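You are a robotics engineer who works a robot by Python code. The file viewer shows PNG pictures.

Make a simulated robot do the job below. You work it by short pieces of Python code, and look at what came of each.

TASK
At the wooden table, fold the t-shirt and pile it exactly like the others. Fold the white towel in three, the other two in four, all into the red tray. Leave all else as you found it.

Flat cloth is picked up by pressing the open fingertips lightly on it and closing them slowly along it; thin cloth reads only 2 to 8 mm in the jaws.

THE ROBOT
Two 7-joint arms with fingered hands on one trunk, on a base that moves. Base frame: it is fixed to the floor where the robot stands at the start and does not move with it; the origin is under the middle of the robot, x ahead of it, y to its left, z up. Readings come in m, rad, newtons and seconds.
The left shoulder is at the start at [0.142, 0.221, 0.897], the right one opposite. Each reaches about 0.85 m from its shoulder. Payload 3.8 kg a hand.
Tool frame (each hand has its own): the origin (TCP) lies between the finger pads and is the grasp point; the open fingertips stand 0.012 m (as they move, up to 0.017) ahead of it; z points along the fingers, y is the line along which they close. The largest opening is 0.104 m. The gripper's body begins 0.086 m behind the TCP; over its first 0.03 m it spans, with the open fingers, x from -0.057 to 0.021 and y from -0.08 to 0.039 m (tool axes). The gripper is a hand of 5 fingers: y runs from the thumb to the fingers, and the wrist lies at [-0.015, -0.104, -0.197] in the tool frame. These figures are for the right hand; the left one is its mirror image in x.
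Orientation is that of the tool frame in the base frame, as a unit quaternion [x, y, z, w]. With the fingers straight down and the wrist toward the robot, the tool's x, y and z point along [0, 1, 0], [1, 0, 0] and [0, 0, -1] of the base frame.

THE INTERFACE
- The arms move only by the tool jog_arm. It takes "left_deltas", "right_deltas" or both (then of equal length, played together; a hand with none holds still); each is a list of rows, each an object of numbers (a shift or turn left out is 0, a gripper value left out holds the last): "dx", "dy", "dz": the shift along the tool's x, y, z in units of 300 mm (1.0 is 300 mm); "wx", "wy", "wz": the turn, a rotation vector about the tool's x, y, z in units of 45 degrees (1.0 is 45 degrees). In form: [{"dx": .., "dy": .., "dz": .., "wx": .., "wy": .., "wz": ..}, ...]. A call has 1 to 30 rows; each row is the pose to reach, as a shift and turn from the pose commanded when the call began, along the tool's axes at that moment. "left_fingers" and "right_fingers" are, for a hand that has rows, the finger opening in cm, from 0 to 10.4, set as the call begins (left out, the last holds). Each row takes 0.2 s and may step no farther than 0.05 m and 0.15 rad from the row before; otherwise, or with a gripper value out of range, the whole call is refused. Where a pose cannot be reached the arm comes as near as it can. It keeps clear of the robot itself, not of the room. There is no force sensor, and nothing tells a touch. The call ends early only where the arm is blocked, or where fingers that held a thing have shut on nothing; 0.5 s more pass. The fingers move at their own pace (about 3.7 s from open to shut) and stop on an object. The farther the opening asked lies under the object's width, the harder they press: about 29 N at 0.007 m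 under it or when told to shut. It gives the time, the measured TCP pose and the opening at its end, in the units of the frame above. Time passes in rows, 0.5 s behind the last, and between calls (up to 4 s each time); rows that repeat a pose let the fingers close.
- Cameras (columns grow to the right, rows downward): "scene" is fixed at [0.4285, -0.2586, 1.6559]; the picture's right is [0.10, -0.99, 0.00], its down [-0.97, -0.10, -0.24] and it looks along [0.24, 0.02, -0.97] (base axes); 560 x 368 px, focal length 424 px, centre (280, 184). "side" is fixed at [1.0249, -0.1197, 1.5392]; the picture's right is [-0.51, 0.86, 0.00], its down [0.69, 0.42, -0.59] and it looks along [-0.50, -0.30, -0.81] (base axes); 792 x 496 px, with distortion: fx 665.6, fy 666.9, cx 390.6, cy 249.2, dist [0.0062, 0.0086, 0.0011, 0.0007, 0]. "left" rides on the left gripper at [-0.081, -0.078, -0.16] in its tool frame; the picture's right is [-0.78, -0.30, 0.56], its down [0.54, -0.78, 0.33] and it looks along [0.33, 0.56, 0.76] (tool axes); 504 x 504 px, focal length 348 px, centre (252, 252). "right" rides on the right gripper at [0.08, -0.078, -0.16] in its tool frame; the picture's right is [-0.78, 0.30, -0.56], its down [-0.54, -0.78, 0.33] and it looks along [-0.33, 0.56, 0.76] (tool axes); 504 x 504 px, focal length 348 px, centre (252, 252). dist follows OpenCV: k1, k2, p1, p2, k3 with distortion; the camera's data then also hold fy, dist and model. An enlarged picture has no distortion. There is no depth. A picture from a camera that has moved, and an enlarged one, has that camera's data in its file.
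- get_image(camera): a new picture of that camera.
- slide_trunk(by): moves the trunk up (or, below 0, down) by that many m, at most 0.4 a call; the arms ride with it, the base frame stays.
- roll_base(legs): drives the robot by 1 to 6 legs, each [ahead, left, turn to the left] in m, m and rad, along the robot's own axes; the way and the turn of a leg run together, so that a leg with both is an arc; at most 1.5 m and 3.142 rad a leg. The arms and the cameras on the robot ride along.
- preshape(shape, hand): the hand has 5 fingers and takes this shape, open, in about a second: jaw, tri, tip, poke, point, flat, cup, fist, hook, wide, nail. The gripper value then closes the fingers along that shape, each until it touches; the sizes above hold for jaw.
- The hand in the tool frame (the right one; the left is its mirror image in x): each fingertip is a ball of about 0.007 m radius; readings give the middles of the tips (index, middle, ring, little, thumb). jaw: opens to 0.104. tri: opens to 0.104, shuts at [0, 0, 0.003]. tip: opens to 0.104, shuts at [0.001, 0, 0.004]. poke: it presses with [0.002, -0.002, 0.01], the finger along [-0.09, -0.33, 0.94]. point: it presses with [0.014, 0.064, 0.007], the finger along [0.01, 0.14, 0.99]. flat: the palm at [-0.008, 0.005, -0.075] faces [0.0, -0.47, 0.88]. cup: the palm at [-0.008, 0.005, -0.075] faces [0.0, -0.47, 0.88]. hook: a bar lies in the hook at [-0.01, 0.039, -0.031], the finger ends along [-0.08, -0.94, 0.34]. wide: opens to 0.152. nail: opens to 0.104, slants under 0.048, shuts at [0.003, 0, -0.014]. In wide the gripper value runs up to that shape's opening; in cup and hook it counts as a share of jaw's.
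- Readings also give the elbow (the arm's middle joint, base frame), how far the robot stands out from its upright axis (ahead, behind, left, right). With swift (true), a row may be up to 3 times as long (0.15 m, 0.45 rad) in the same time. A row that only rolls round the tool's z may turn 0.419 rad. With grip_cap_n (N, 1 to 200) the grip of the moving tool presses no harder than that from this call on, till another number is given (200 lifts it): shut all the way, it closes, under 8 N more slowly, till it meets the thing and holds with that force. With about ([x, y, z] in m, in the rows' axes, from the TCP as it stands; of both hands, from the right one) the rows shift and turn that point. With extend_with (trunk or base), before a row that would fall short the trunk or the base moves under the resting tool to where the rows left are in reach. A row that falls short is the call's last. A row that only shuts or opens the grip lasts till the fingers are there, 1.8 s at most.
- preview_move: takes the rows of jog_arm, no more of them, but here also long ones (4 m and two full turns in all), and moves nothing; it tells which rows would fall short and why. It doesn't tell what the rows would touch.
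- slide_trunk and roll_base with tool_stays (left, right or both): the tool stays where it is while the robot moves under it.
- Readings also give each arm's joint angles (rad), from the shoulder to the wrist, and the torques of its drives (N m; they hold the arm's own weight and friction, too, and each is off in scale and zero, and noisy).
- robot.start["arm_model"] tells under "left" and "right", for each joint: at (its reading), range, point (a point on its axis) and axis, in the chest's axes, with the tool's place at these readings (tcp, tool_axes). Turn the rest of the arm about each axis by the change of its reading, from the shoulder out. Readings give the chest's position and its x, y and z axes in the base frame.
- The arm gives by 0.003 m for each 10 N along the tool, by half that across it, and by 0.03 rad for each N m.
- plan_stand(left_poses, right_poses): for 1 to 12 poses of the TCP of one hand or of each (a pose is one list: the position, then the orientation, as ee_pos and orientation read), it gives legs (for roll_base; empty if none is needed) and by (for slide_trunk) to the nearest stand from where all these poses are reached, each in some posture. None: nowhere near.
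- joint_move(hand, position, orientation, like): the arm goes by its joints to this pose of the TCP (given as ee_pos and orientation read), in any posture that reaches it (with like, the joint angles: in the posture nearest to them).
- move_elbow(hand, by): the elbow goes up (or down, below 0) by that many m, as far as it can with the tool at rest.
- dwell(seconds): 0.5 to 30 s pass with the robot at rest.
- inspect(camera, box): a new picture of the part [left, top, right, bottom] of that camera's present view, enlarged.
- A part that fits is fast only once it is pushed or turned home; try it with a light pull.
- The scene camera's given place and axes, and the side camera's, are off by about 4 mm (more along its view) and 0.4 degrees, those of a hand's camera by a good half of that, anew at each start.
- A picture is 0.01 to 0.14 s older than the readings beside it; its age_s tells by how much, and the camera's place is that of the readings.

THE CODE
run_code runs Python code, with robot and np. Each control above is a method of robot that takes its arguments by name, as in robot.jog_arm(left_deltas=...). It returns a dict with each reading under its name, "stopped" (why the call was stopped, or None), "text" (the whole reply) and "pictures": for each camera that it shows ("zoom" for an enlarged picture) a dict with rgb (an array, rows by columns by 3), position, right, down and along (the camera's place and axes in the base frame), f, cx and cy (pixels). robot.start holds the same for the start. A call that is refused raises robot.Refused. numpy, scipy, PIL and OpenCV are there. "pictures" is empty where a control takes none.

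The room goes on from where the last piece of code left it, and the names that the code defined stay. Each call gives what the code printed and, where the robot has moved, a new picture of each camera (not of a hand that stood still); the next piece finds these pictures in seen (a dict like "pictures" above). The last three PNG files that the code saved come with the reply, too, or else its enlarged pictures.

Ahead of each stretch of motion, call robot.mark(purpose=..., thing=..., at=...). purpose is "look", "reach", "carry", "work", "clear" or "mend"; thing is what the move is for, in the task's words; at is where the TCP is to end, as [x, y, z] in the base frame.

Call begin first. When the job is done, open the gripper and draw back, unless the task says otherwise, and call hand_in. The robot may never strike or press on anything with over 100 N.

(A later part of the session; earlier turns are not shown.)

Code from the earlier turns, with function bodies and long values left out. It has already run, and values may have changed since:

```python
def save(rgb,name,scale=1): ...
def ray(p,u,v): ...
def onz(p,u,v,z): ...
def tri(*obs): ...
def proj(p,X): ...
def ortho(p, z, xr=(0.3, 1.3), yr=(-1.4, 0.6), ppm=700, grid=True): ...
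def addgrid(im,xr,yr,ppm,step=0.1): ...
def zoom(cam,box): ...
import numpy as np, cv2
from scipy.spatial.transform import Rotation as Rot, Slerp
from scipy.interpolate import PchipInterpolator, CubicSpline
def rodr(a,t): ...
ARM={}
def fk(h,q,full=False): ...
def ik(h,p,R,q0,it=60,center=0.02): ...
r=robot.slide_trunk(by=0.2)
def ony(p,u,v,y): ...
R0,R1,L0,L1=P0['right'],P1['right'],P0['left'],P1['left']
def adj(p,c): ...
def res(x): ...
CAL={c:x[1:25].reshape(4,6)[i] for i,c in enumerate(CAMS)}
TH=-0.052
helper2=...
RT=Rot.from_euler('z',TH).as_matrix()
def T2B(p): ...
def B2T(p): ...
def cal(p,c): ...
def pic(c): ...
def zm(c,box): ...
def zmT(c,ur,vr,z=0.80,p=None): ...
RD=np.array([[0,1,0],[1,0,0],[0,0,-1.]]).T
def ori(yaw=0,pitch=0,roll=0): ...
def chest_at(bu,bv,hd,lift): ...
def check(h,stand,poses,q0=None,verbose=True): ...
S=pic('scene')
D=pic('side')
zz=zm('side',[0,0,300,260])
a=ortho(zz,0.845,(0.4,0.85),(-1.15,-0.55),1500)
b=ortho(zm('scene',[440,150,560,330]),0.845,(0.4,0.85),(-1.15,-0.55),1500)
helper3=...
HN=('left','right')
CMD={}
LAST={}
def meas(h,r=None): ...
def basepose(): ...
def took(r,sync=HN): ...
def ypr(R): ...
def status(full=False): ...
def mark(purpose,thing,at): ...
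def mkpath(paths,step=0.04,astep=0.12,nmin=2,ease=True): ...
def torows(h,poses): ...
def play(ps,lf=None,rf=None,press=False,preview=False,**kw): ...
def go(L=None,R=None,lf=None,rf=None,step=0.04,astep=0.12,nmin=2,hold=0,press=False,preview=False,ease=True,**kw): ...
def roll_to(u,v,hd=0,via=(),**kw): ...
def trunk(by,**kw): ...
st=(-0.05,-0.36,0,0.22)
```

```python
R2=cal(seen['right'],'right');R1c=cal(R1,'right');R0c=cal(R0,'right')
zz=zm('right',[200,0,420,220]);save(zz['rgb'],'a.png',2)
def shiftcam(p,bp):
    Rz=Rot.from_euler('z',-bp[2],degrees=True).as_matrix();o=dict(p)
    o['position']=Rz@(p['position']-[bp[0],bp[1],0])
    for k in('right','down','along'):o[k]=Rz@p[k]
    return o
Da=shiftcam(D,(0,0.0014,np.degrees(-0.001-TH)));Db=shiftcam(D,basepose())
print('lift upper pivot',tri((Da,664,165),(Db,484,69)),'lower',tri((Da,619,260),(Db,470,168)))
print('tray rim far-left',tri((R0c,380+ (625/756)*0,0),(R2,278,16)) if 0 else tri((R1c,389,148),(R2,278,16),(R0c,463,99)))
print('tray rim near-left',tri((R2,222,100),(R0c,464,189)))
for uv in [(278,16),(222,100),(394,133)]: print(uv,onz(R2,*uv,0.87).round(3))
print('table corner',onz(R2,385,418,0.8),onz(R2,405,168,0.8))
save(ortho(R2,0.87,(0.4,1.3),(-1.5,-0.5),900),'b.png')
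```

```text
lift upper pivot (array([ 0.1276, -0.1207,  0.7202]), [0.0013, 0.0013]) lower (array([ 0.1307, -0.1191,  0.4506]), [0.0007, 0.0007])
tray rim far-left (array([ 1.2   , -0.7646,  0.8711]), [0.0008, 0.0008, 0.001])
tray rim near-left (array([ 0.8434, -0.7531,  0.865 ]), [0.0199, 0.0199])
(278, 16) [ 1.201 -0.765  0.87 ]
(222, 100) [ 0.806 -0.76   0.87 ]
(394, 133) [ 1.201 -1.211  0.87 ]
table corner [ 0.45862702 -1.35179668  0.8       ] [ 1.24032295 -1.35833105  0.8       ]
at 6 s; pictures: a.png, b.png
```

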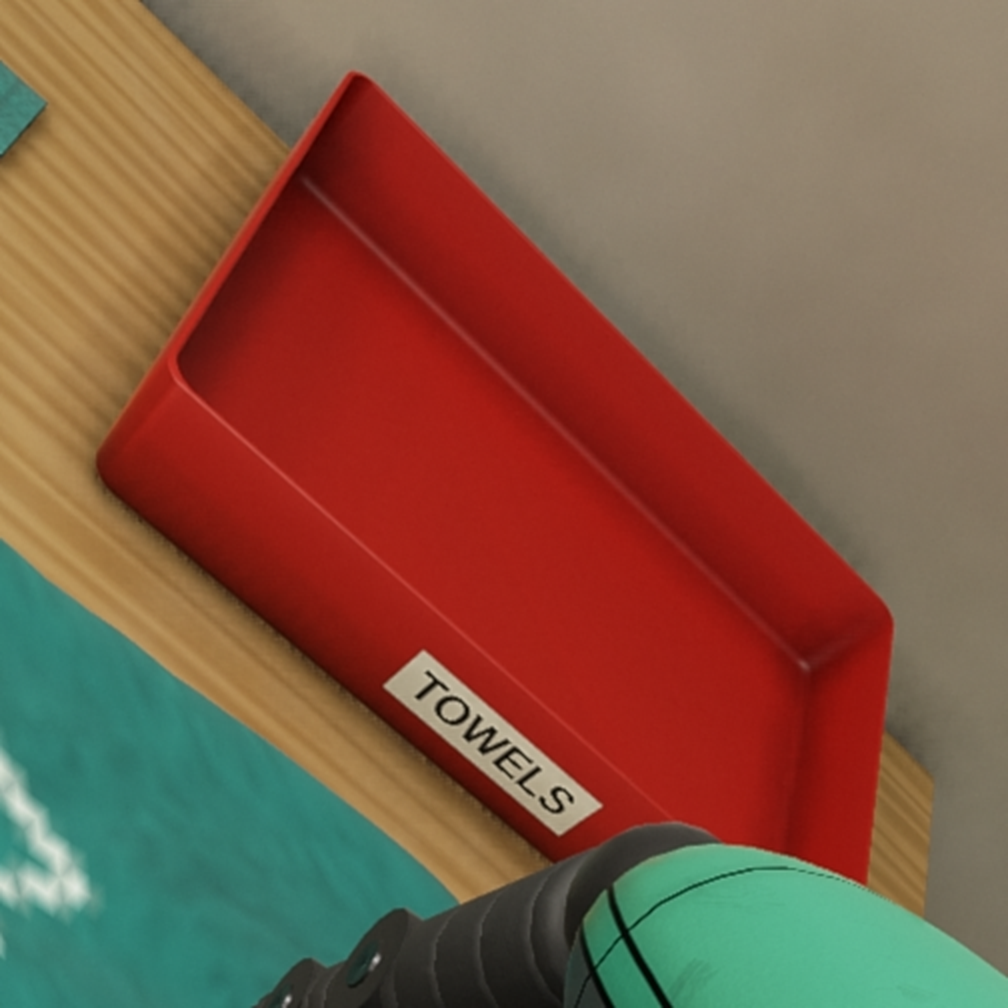

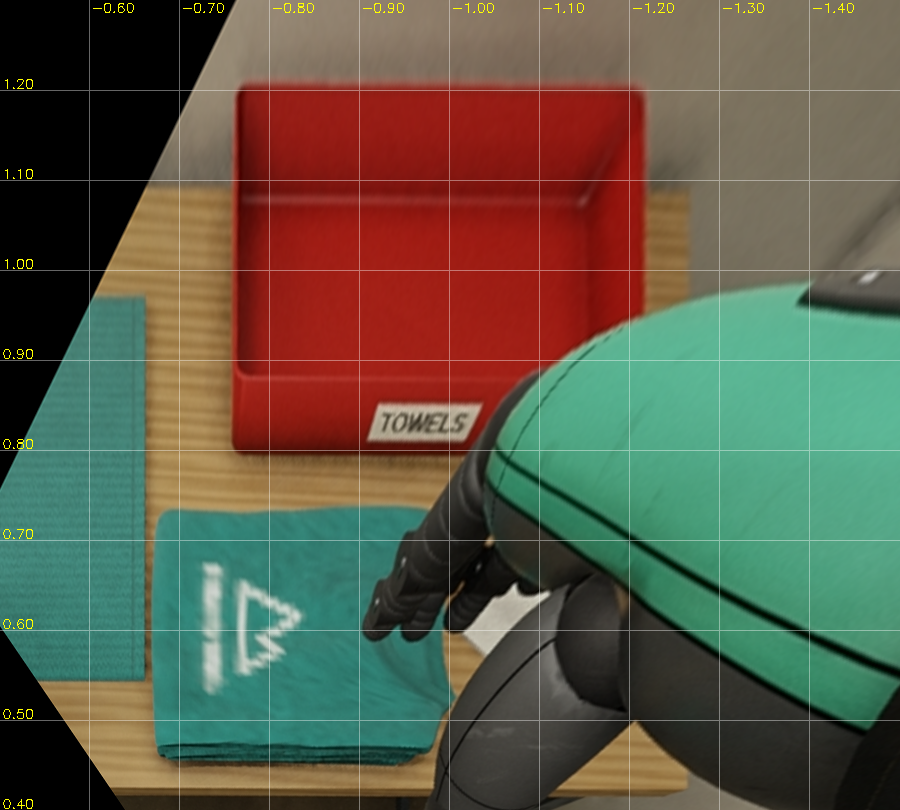

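```python
gL=np.array([0.5285,-0.1545,0.835]);gR=np.array([0.630,-0.612,0.835])
mark('reach','t-shirt',gL)
a=dict(L=[(gL+[0,-0.03,0.10],ori(8)),(gL,ori(10))],R=[(gR+[-0.04,-0.02,0.10],ori(30)),(gR,ori(35))],lf=5,rf=5)
go(**a,preview=True)
go(**a);status(True)
```

```text
preview 14 rows: every row is in reach
left fingertips at the last pose, as now bent (base frame): [[0.578, -0.18, 0.832], [0.577, -0.163, 0.831], [0.576, -0.146, 0.835], [0.571, -0.132, 0.854], [0.461, -0.189, 0.833]]
right fingertips at the last pose, as now bent (base frame): [[0.643, -0.607, 0.833], [0.653, -0.621, 0.832], [0.662, -0.636, 0.836], [0.669, -0.65, 0.855], [0.547, -0.675, 0.834]]
t 9.9 stopped None base [-0.046 -0.362 -0.344] lift [-0.22, 0.236]
  left [ 0.529  -0.1536  0.8346] ypr [ 9.9 -0.1  0.1] w 0.0496 q [ 1.16  0.91 -1.2   1.81  0.66 -1.25  1.11] elb [0.18 0.07 1.04]
    tips [[-0.0055, 0.0324, 0.0033], [0.0109, 0.0319, 0.0039], [0.027, 0.0333, 0.0007], [0.0418, 0.0351, -0.0119], [0.0002, -0.0338, 0.0032]] tq [14.6, 0.81, 9.34, 2.6, -0.51, 0.22, 0.23]
  right [ 0.6299 -0.611   0.8353] ypr [35.  -0.4 -0.1] w 0.0493 q [ 1.13  0.6  -0.79  1.05  1.21 -1.07 -0.44] elb [ 0.23 -0.73  1.02]
    tips [[0.0057, 0.032, 0.0043], [-0.011, 0.0318, 0.0036], [-0.0275, 0.0334, -0.0004], [-0.0426, 0.0335, -0.0117], [0.0002, -0.0322, 0.0026]] tq [13.6, 2.33, 4.46, 4.33, 0.27, 0.5, -0.01]
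at 10 s; pictures: scene, right, left, side
```

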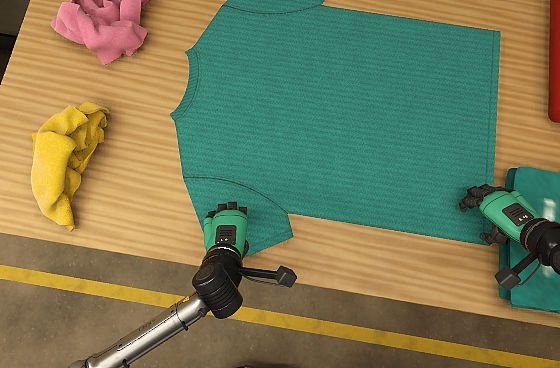

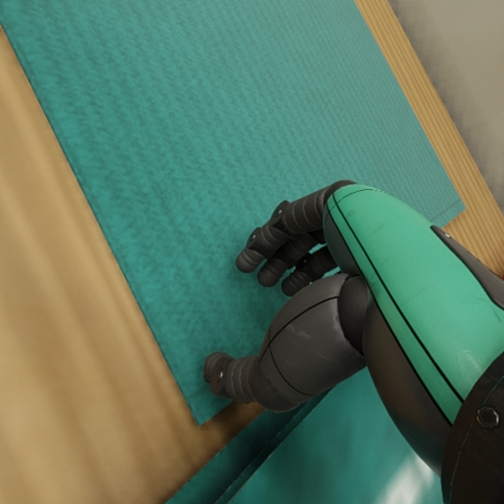

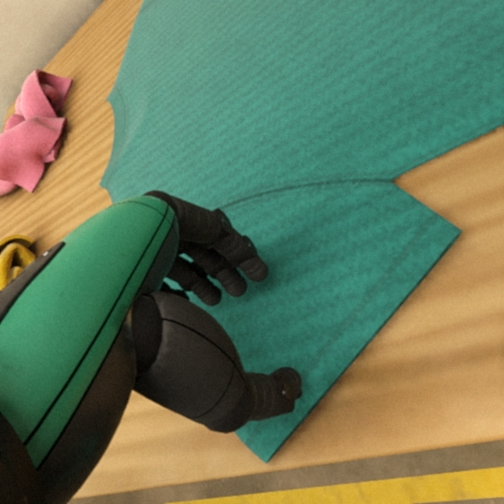

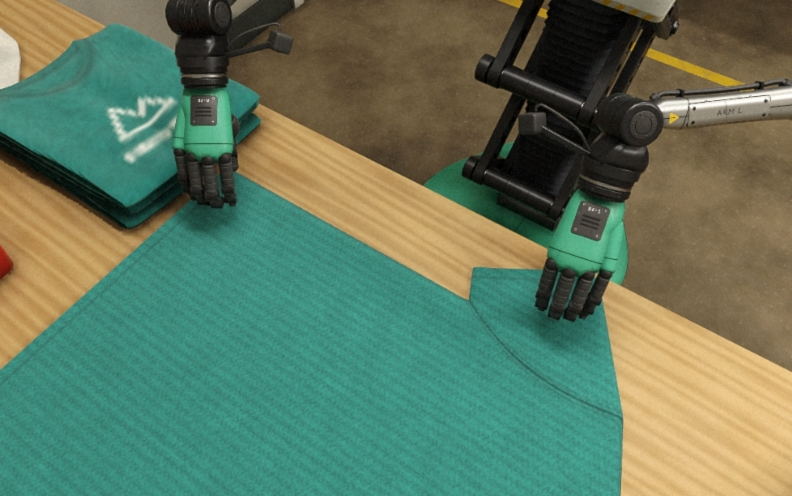

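```python
Lc=cal(seen['left'],'left');Rc=cal(seen['right'],'right')
print('A',tri((Rc,198,425),(S,490.8,245.2),(D,228,168)))
print('D',tri((Lc,266,461),(S,220.8,267.2),(D,593,271.5)))
print('C',tri((Lc,460,231),(S,293.6,236.8),(D,473,267.5)))
print('B',tri((Lc,394,180),(S,288,213.2),(D,469.5,299.5)))
gL[2]=gR[2]=0.811
go(L=[(gL,ori(10))],R=[(gR,ori(35))],step=0.01,press=True);status(True)
```

```text
A (array([ 0.5911, -0.6513,  0.7997]), [0.0025, 0.0017, 0.0013])
D (array([ 0.4625, -0.1181,  0.8029]), [0.0017, 0.0006, 0.0011])
C (array([ 0.5461, -0.2534,  0.8058]), [0.0024, 0.0021, 0.0008])
B (array([ 0.5916, -0.2346,  0.8038]), [0.0038, 0.0015, 0.0024])
  off left [ 0.0002 -0.0008  0.006 ] 0.006
  off right [0.0009 0.0002 0.0032] 0.014
t 11.2 stopped None base [-0.046 -0.362 -0.344] lift [-0.22, 0.236]
  left [ 0.5287 -0.1553  0.817 ] ypr [ 9.9  0.3 -0. ] w 0.0504 q [ 1.13  0.89 -1.21  1.79  0.62 -1.22  1.13] elb [0.18 0.07 1.04]
    tips [[-0.0055, 0.0324, 0.0033], [0.0109, 0.0319, 0.0039], [0.027, 0.0333, 0.0007], [0.0418, 0.0351, -0.0119], [0.0018, -0.0324, 0.0029]] tq [10.0, -0.15, 5.51, 1.63, 0.53, -0.12, 0.19]
  right [ 0.6309 -0.6118  0.8142] ypr [34.8  0.8  0. ] w 0.0498 q [ 1.1   0.58 -0.78  1.01  1.22 -1.02 -0.48] elb [ 0.23 -0.73  1.01]
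    tips [[0.0057, 0.032, 0.0043], [-0.011, 0.0318, 0.0036], [-0.0275, 0.0334, -0.0004], [-0.0426, 0.0335, -0.0117], [-0.0002, -0.0329, 0.0027]] tq [11.28, 2.15, 3.3, 3.43, 0.1, 0.18, -0.02]
at 11 s; pictures: scene, right, left, side
```

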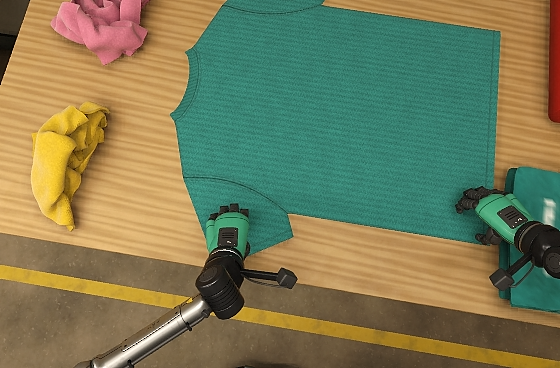

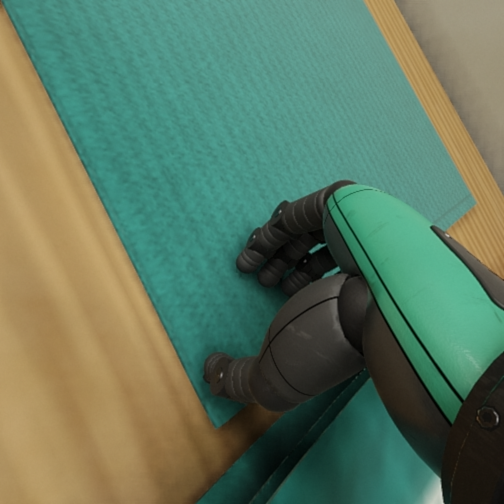

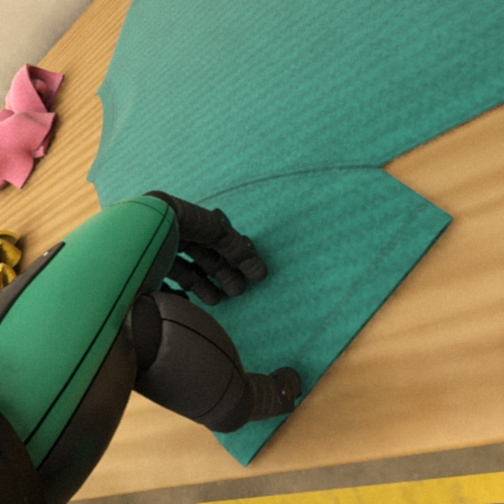

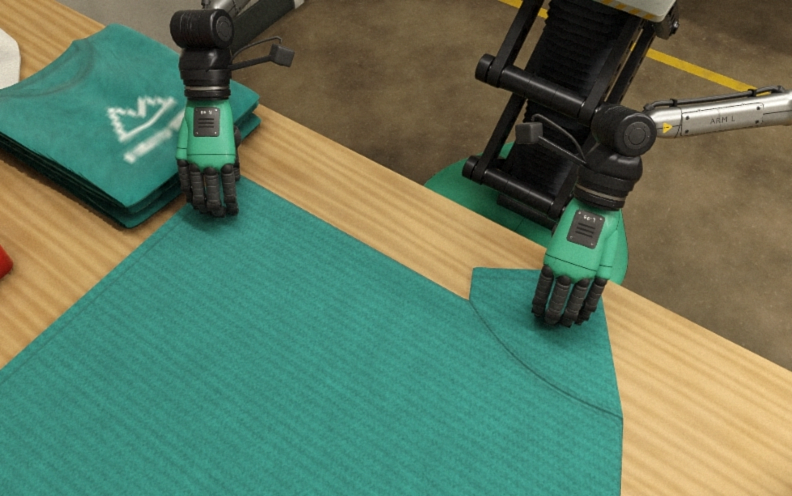

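```python
gL[2]=0.8135
go(L=[(gL,ori(10))],R=[(gR,ori(35))],lf=0,rf=0,nmin=2,hold=7,press=True);status(True)
save(np.hstack([zm('left',[150,200,400,450])['rgb'],zm('right',[130,200,380,450])['rgb']]),'a.png',1.5)
```

```text
off left [ 0.0002 -0.0014  0.0048] 0.01
  off right [0.0015 0.0011 0.0048] 0.014
t 13.6 stopped None base [-0.046 -0.362 -0.344] lift [-0.22, 0.236]
  left [ 0.5287 -0.1559  0.8183] ypr [10.3  0.4 -0.3] w 0.0 q [ 1.13  0.89 -1.21  1.79  0.62 -1.22  1.14] elb [0.18 0.07 1.04]
    tips [[-0.0067, 0.0044, 0.0059], [0.0114, 0.0045, 0.005], [0.0269, 0.0001, 0.0013], [0.0425, 0.0019, -0.0112], [0.0005, -0.0106, 0.0041]] tq [10.25, 1.5, 6.62, 1.78, 0.04, -0.31, 0.16]
  right [ 0.6315 -0.6109  0.8158] ypr [34.8  0.8  0. ] w 0.0 q [ 1.1   0.58 -0.78  1.02  1.22 -1.02 -0.48] elb [ 0.23 -0.73  1.01]
    tips [[0.0067, 0.0046, 0.0052], [-0.0106, 0.0063, 0.0056], [-0.028, 0.0009, 0.001], [-0.0417, 0.0017, -0.0122], [0.0014, -0.0111, 0.0051]] tq [10.53, 2.54, 2.56, 2.38, -0.28, -0.12, -0.08]
at 14 s; pictures: scene, right, left, side, a.png
```

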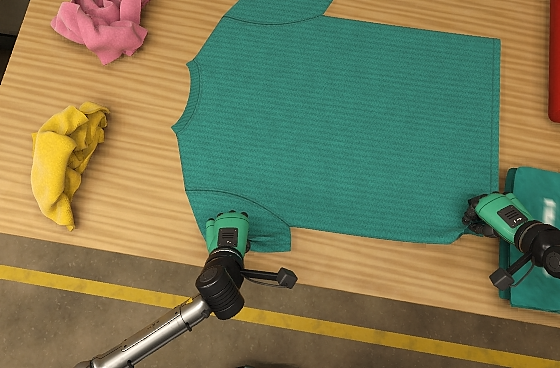

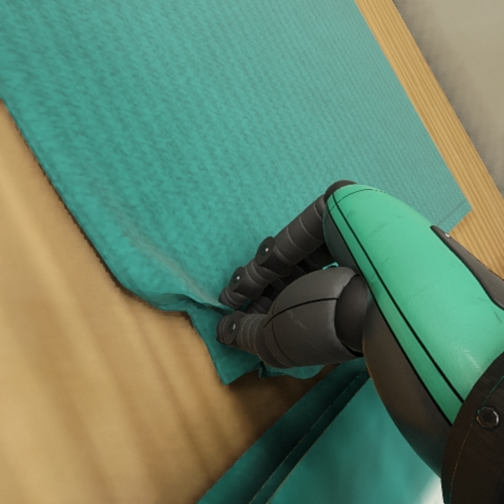

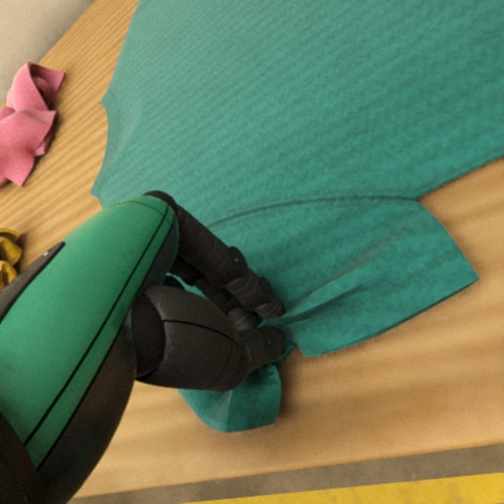

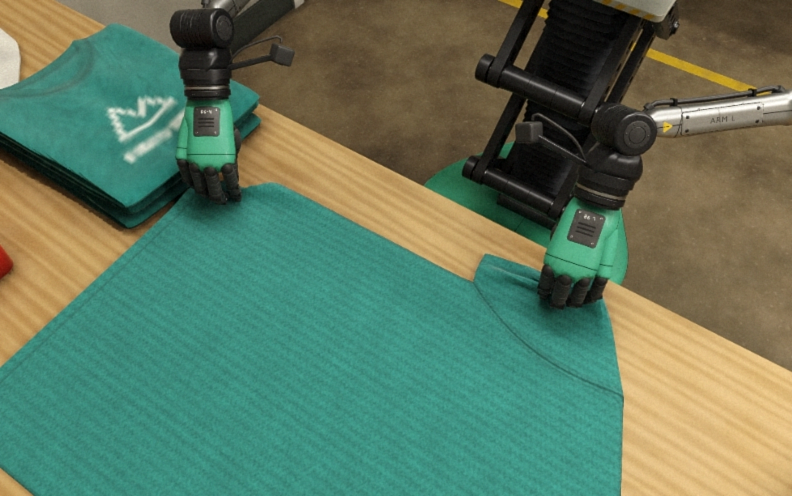

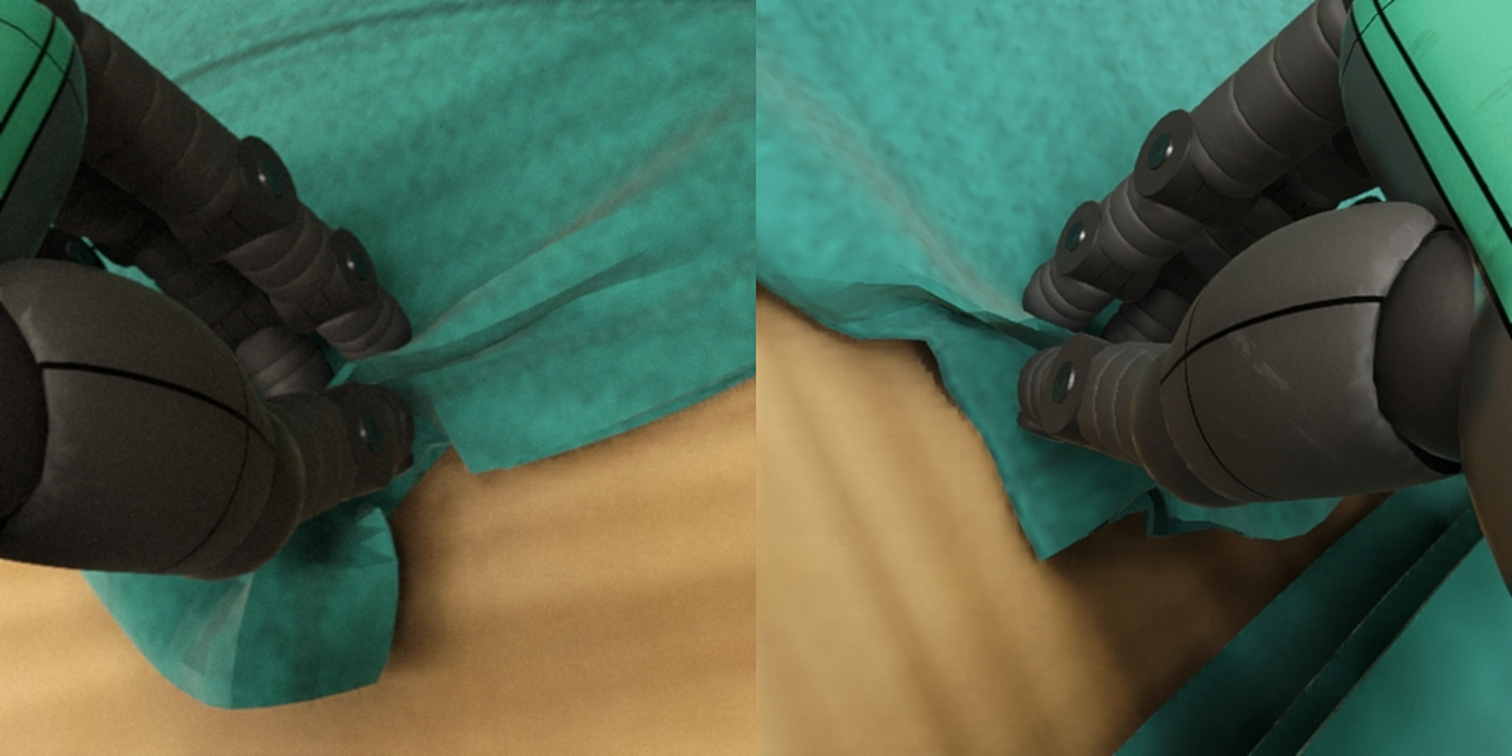

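```python
mark('work','t-shirt',[0.36,-0.11,0.85])
go(L=[([0.515,-0.151,0.835],ori(10)),([0.36,-0.108,0.85],ori(10,-15))],R=[([0.617,-0.607,0.833],ori(35)),([0.455,-0.565,0.845],ori(35))],step=0.02);status()
def top(z=0.803,ur=(0.3,1.15),vr=(-0.85,0.45),ppm=1000,name='a.png',cam='scene'):
    im=ortho(pic(cam),z,ur,vr,ppm);save(im,name);return im
top();
```

```text
t 16.5 stopped None base [-0.046 -0.362 -0.344] lift [-0.22, 0.236]
  left [ 0.3589 -0.1088  0.8505] ypr [ 10.2 -15.2  -0.1] w 0.0 q [ 1.06  1.36 -1.13  2.29  0.99 -1.33  1.14] elb [0.08 0.14 1.1 ]
  right [ 0.4553 -0.5652  0.8445] ypr [35.1  0.3  0. ] w 0.0 q [ 0.74  1.07 -0.74  1.99  1.09 -1.02  0.12] elb [ 0.11 -0.83  1.02]
at 17 s; pictures: scene, right, left, side, a.png
```

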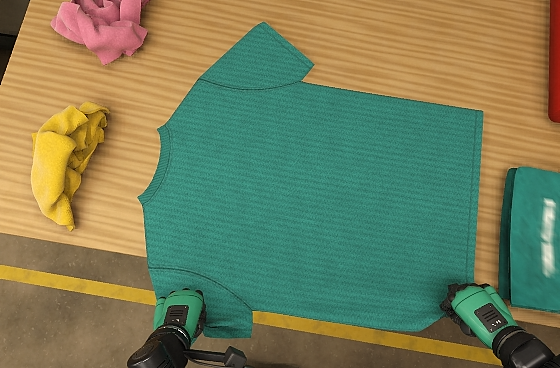

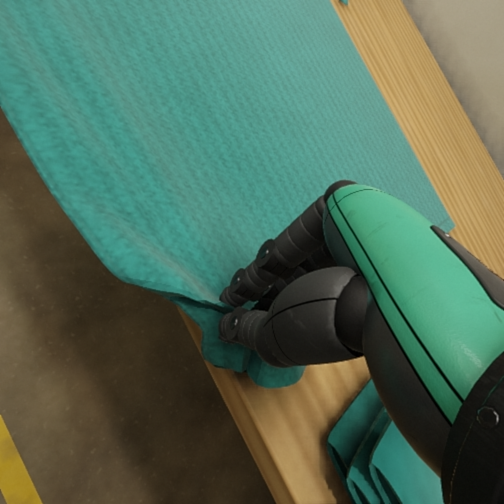

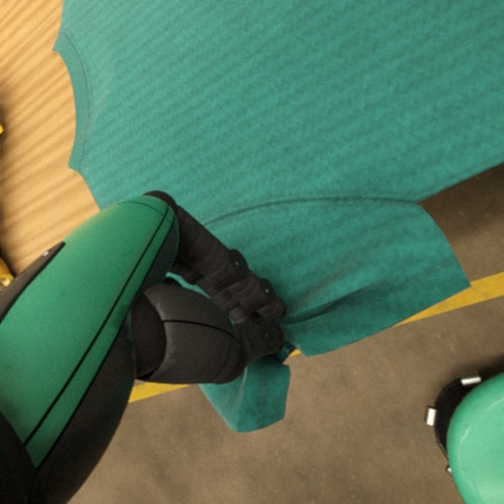

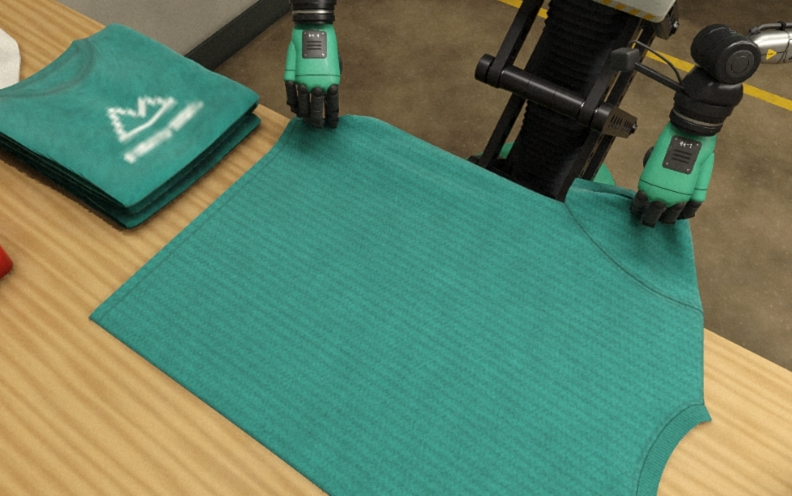

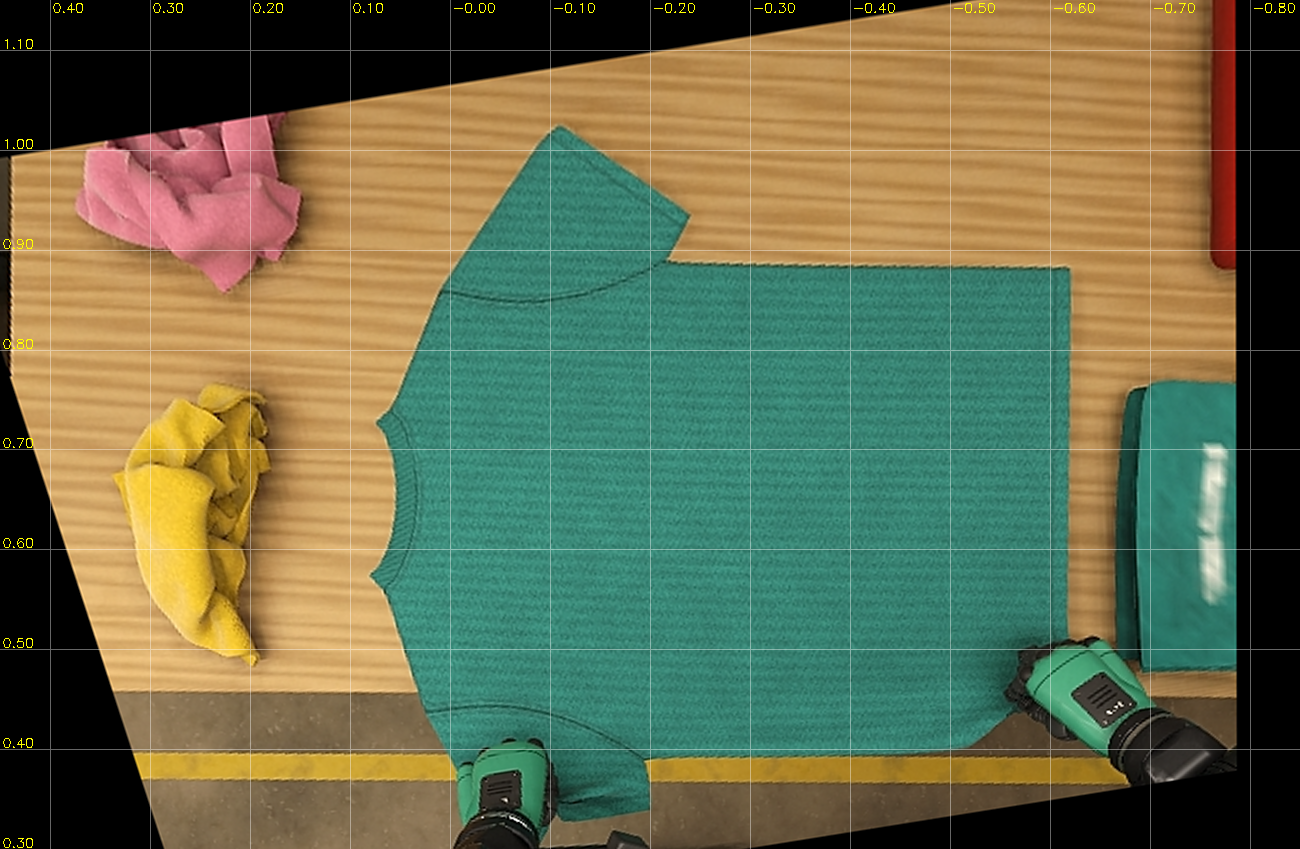

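```python
def tv(R,a): return Rot.from_euler('y',a,degrees=True).as_matrix()@R   # a>0: top of the hand leans away (+u)
def tu(R,a): return Rot.from_euler('x',a,degrees=True).as_matrix()@R   # a>0: top of the hand leans to the right (-v)
mark('work','t-shirt',[0.645,-0.112,0.835])
a=dict(L=[([0.405,-0.109,0.905],tv(ori(10),18)),([0.50,-0.11,0.94],tv(ori(10),22)),([0.595,-0.112,0.905],tv(ori(8),20)),([0.645,-0.113,0.838],tv(ori(5),17))],
       R=[([0.468,-0.566,0.853],tv(ori(35),10)),([0.495,-0.568,0.86],tv(ori(35),25)),([0.522,-0.569,0.85],tv(ori(35),38)),([0.54,-0.57,0.835],tv(ori(35),45))],step=0.025)
r=go(**a,preview=True)
if 'every row' in r['text']:
    go(**a);status();top()
```

```text
preview 16 rows: right hand would fall short: row 16 (row 16: the arm is stretched; short by 0.005 m and 0.017 rad; the last pose is in reach with the trunk moved by -0.15 m; with extend_with the robot looks for a place from which the rows are in reach)
left fingertips at the last pose, as now bent (base frame): [[0.642, -0.154, 0.833], [0.642, -0.137, 0.833], [0.637, -0.12, 0.839], [0.643, -0.104, 0.851], [0.631, -0.146, 0.837]]
right fingertips at the last pose, as now bent (base frame): [[0.507, -0.59, 0.831], [0.514, -0.607, 0.825], [0.519, -0.621, 0.823], [0.534, -0.632, 0.826], [0.501, -0.602, 0.838]]
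at 17 s; pictures: scene, side
```

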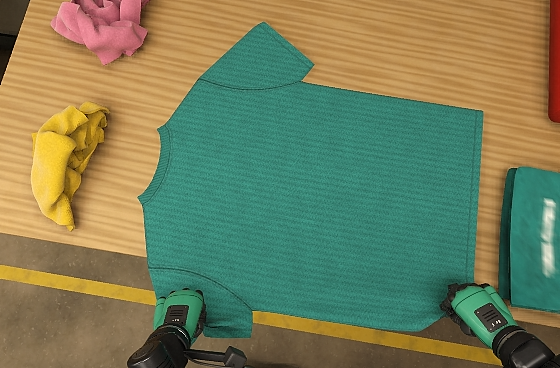

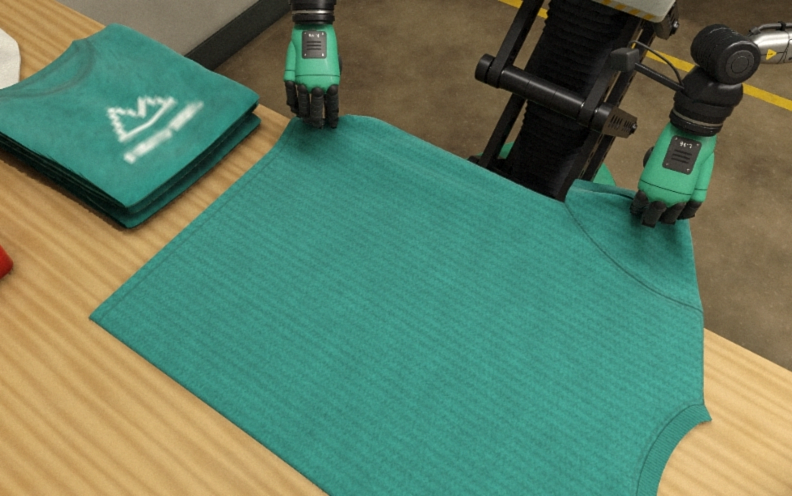

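```python
a['R']=[([0.468,-0.566,0.853],tv(ori(35),10)),([0.495,-0.568,0.86],tv(ori(35),23)),([0.522,-0.569,0.85],tv(ori(35),33)),([0.539,-0.57,0.835],tv(ori(35),38))]
r=go(**a,preview=True)
if 'every row' in r['text']:
    go(**a);status();top();save(zmT('side',(0.45,0.75),(-0.68,0.1))['rgb'],'b.png',2)
```

```text
preview 16 rows: every row is in reach
left fingertips at the last pose, as now bent (base frame): [[0.642, -0.154, 0.833], [0.642, -0.137, 0.833], [0.637, -0.12, 0.839], [0.643, -0.104, 0.851], [0.631, -0.146, 0.837]]
right fingertips at the last pose, as now bent (base frame): [[0.506, -0.59, 0.831], [0.514, -0.607, 0.825], [0.519, -0.621, 0.825], [0.534, -0.632, 0.829], [0.5, -0.602, 0.837]]
t 20.7 stopped None base [-0.046 -0.362 -0.344] lift [-0.22, 0.236]
  left [ 0.6453 -0.1137  0.8387] ypr [  5.1 -16.6   1.7] w 0.0 q [ 1.41  0.41 -1.12  0.74  0.99 -1.25  0.36] elb [ 0.28 -0.05  1.07]
  right [ 0.5394 -0.5702  0.8349] ypr [ 41.3 -30.2  24. ] w 0.0 q [ 1.33  0.38 -0.9   0.68  1.31 -1.63 -0.31] elb [ 0.27 -0.67  1.05]
at 21 s; pictures: scene, right, left, side, a.png, b.png
```

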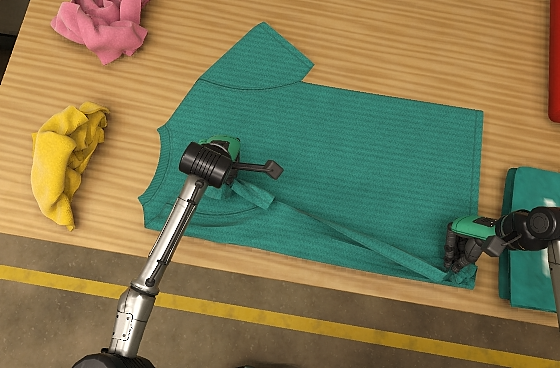

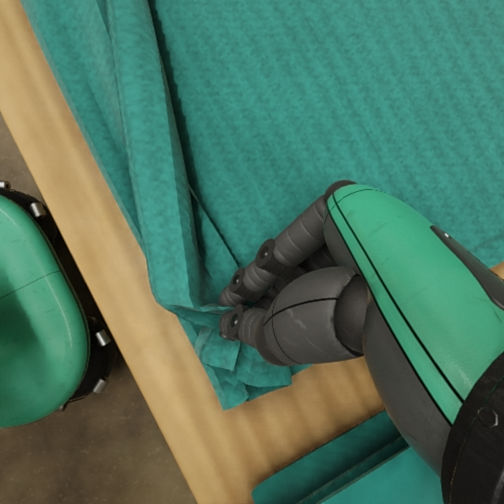

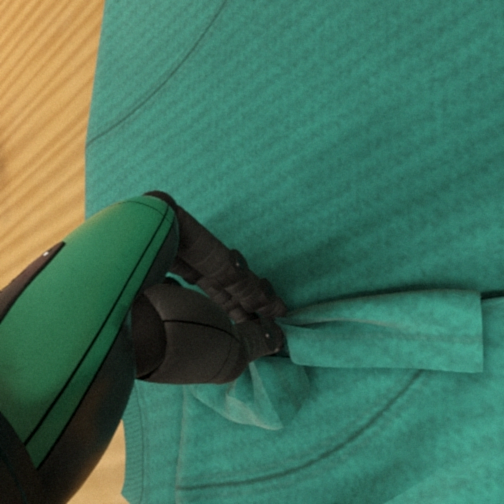

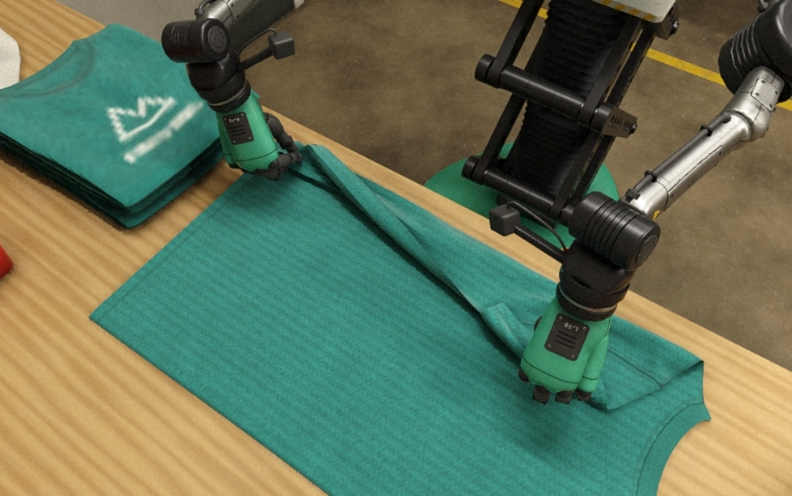

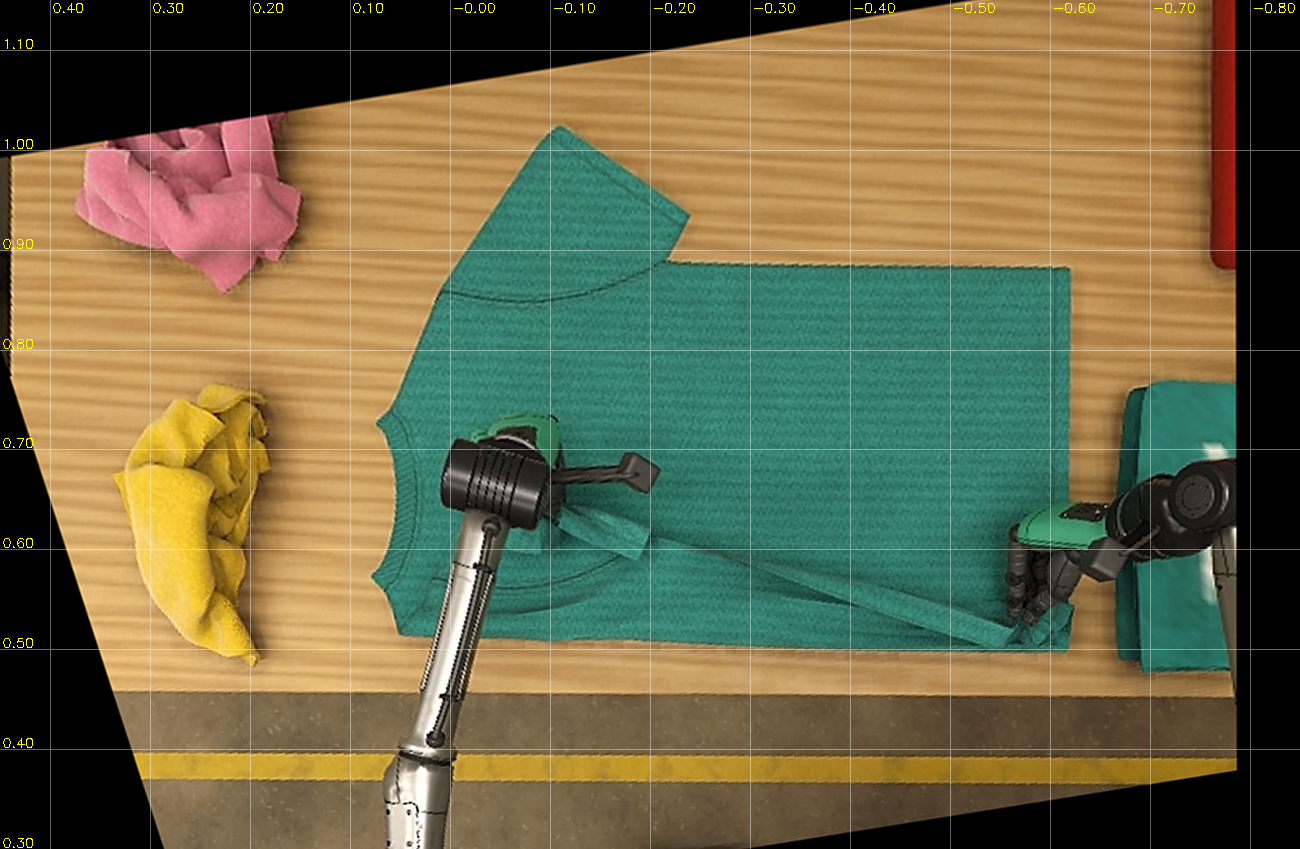

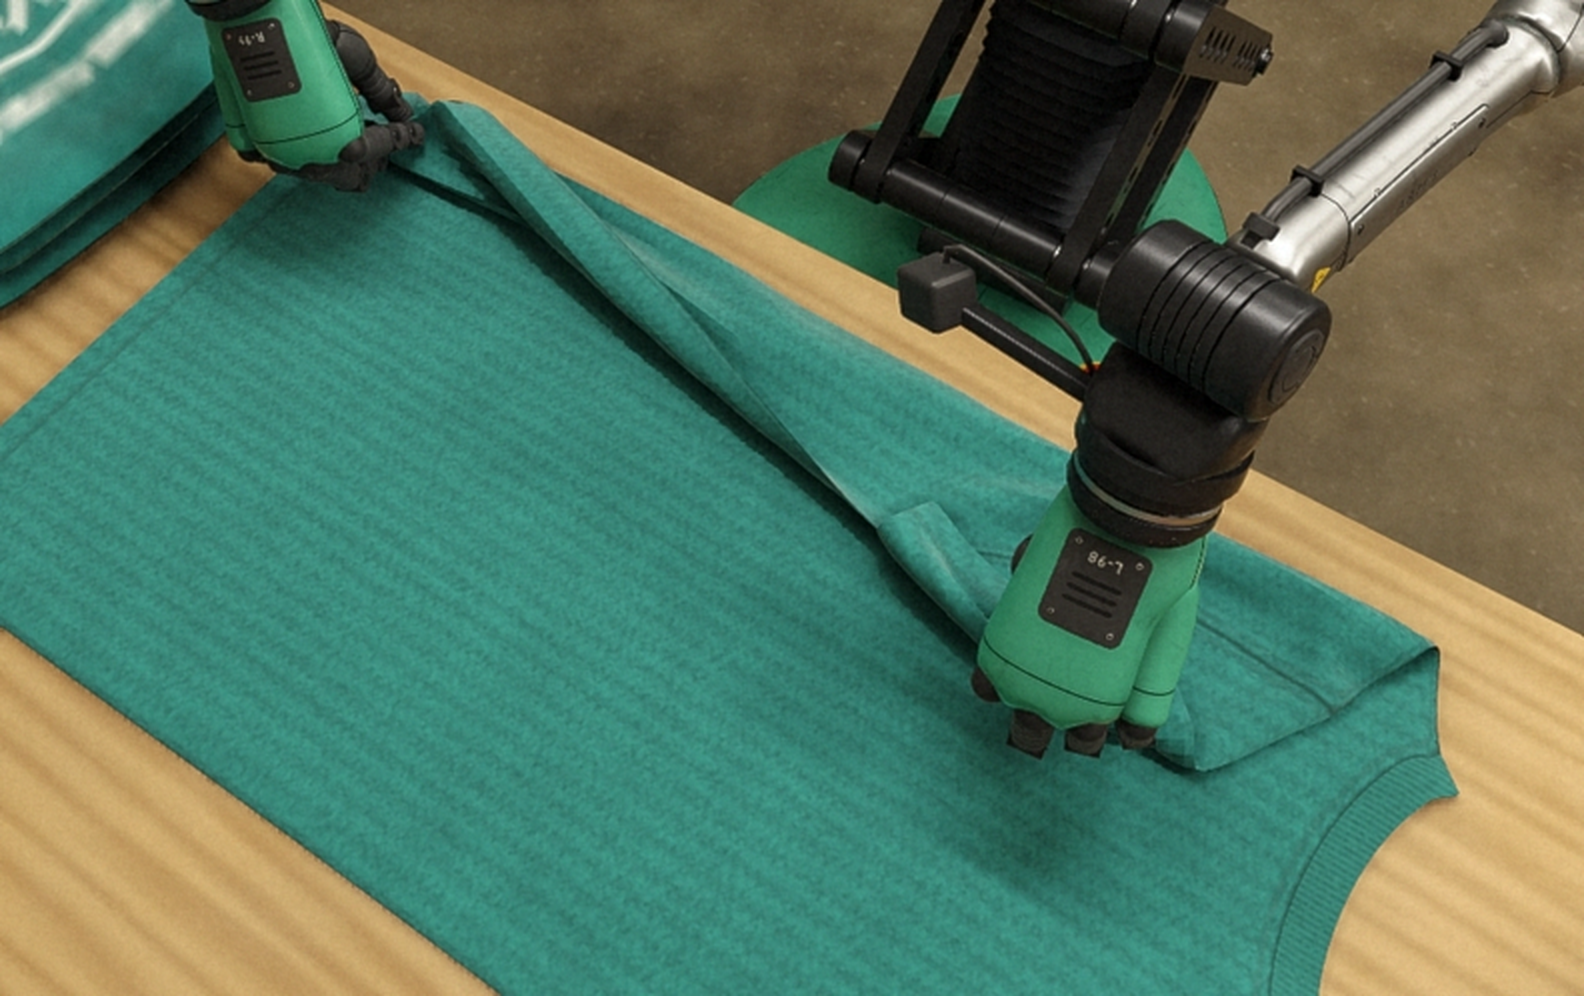

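```python
mark('clear','t-shirt',[0.66,-0.113,0.845])
pl,Rl=CMD['left'];pr,Rr=CMD['right']
go(L=[(pl+[0.012,0,0.0],Rl)],R=[(pr+[0.006,0,0.003],Rr)],lf=4,rf=4,nmin=5);status()
save(zmT('side',(0.45,0.75),(-0.68,0.1))['rgb'],'b.png',2)
```

```text
t 22.3 stopped None base [-0.046 -0.362 -0.344] lift [-0.22, 0.236]
  left [ 0.6579 -0.1145  0.8396] ypr [  5.1 -16.5   1.7] w 0.0405 q [ 1.45  0.33 -1.11  0.57  1.   -1.22  0.29] elb [ 0.29 -0.07  1.08]
  right [ 0.5452 -0.57    0.8376] ypr [ 41.4 -30.2  24. ] w 0.0409 q [ 1.36  0.35 -0.9   0.61  1.31 -1.62 -0.34] elb [ 0.28 -0.66  1.06]
at 22 s; pictures: scene, right, left, side, b.png
```

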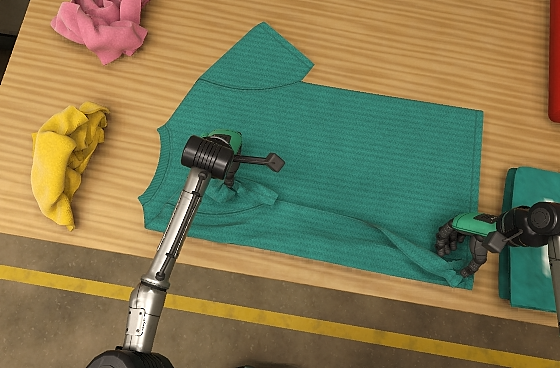

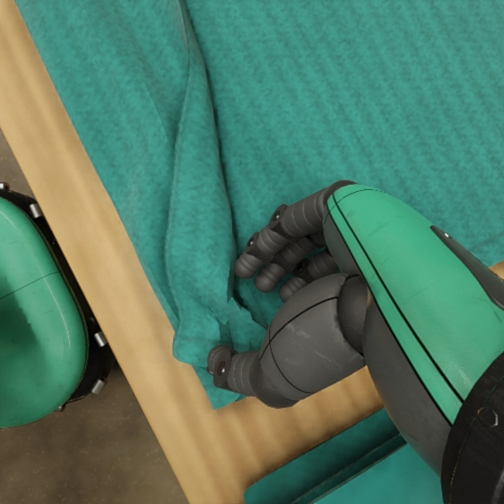

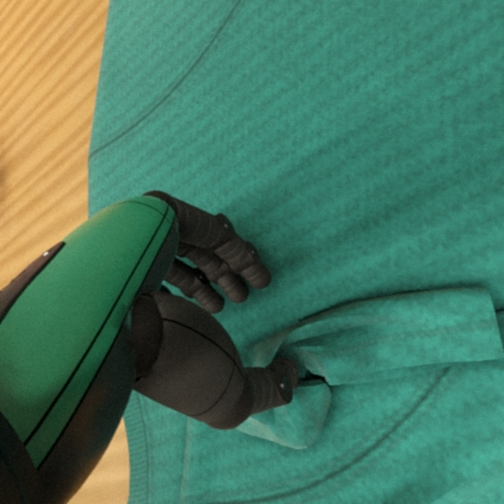

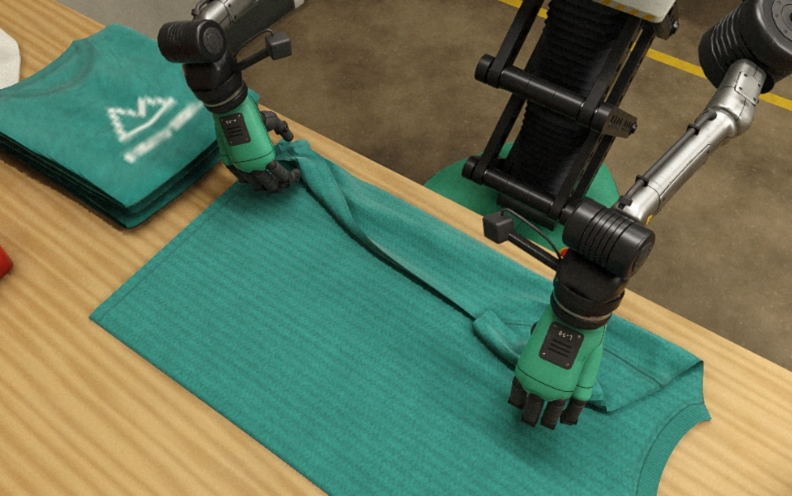

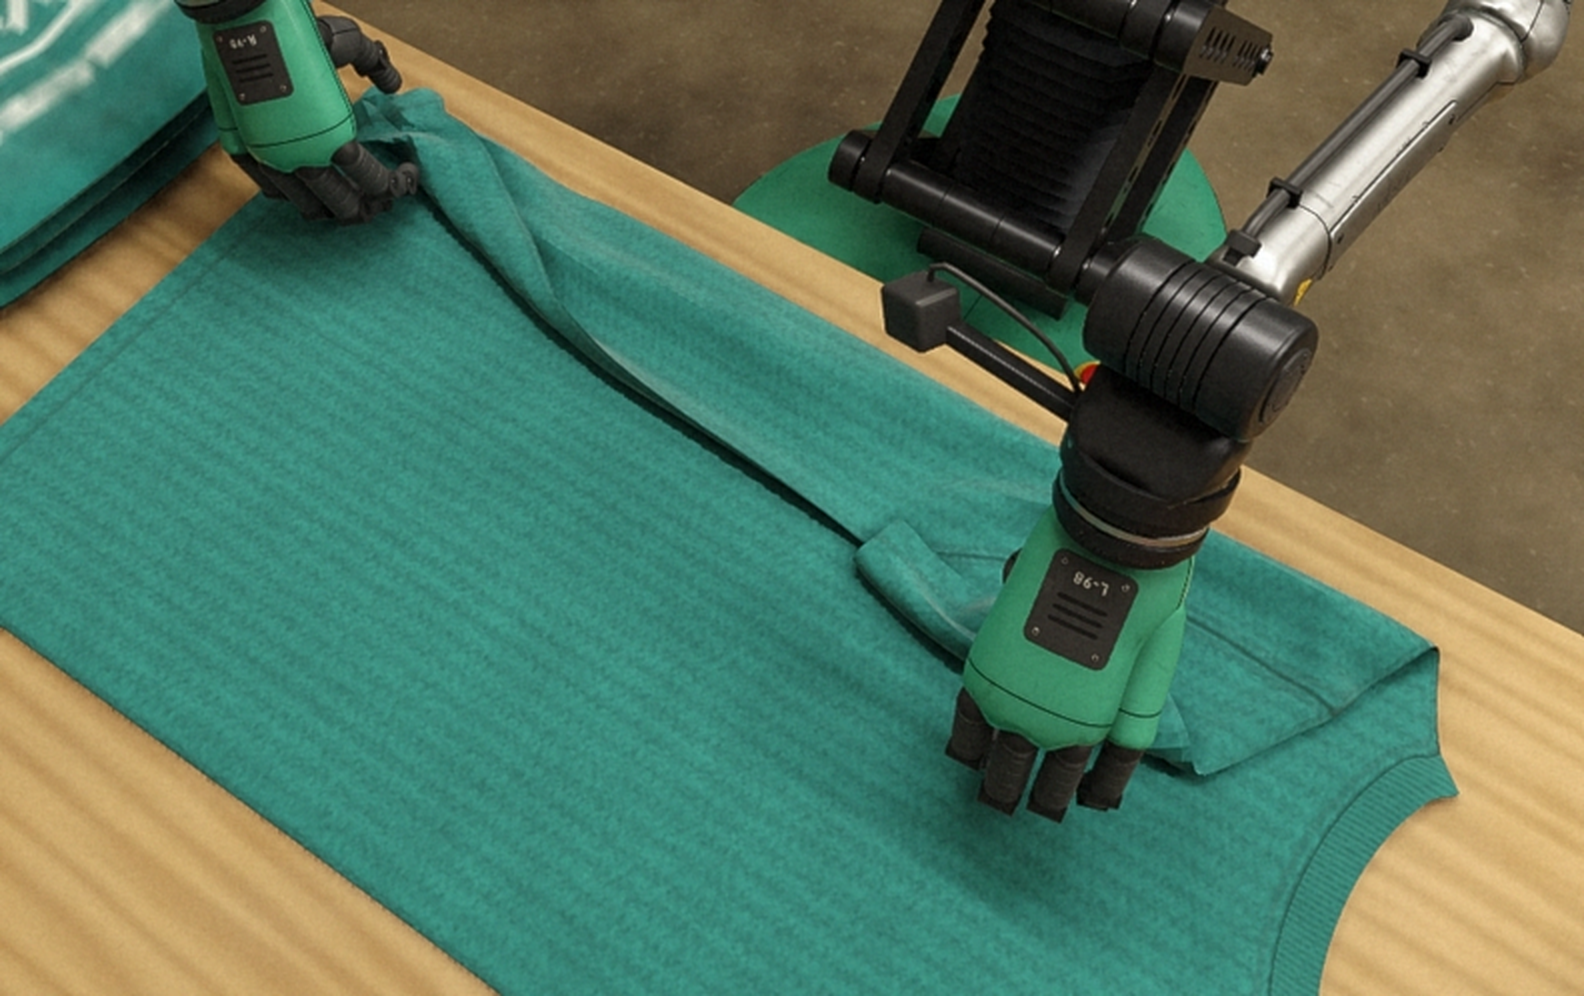

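```python
mark('clear','t-shirt',[0.66,-0.10,0.92])
go(L=[([0.66,-0.113,0.87],tv(ori(5),10)),([0.66,-0.08,0.92],ori(0))],R=[([0.552,-0.573,0.87],tv(ori(30),30)),([0.60,-0.60,0.92],ori(15))],lf=2.5,rf=2.5);status()
top();save(zmT('side',(0.45,0.75),(-0.68,0.1))['rgb'],'b.png',2)
save(np.hstack([zmT('scene',(0.47,0.67),(-0.65,-0.4))['rgb'],zmT('scene',(0.5,0.72),(-0.25,0.05))['rgb']]),'c.png',1.6)
```

```text
t 24.4 stopped None base [-0.046 -0.362 -0.344] lift [-0.22, 0.236]
  left [ 0.6598 -0.0791  0.9198] ypr [-0.1  0.  -0.3] w 0.0241 q [ 1.4   0.7  -1.09  1.14  1.   -1.11  0.4 ] elb [0.24 0.03 1.08]
  right [ 0.6002 -0.6002  0.9205] ypr [15.2 -0.   0.4] w 0.0248 q [ 1.18  0.76 -0.84  1.46  1.   -1.21  0.24] elb [ 0.21 -0.77  1.04]
at 24 s; pictures: scene, right, left, side, a.png, b.png, c.png
```

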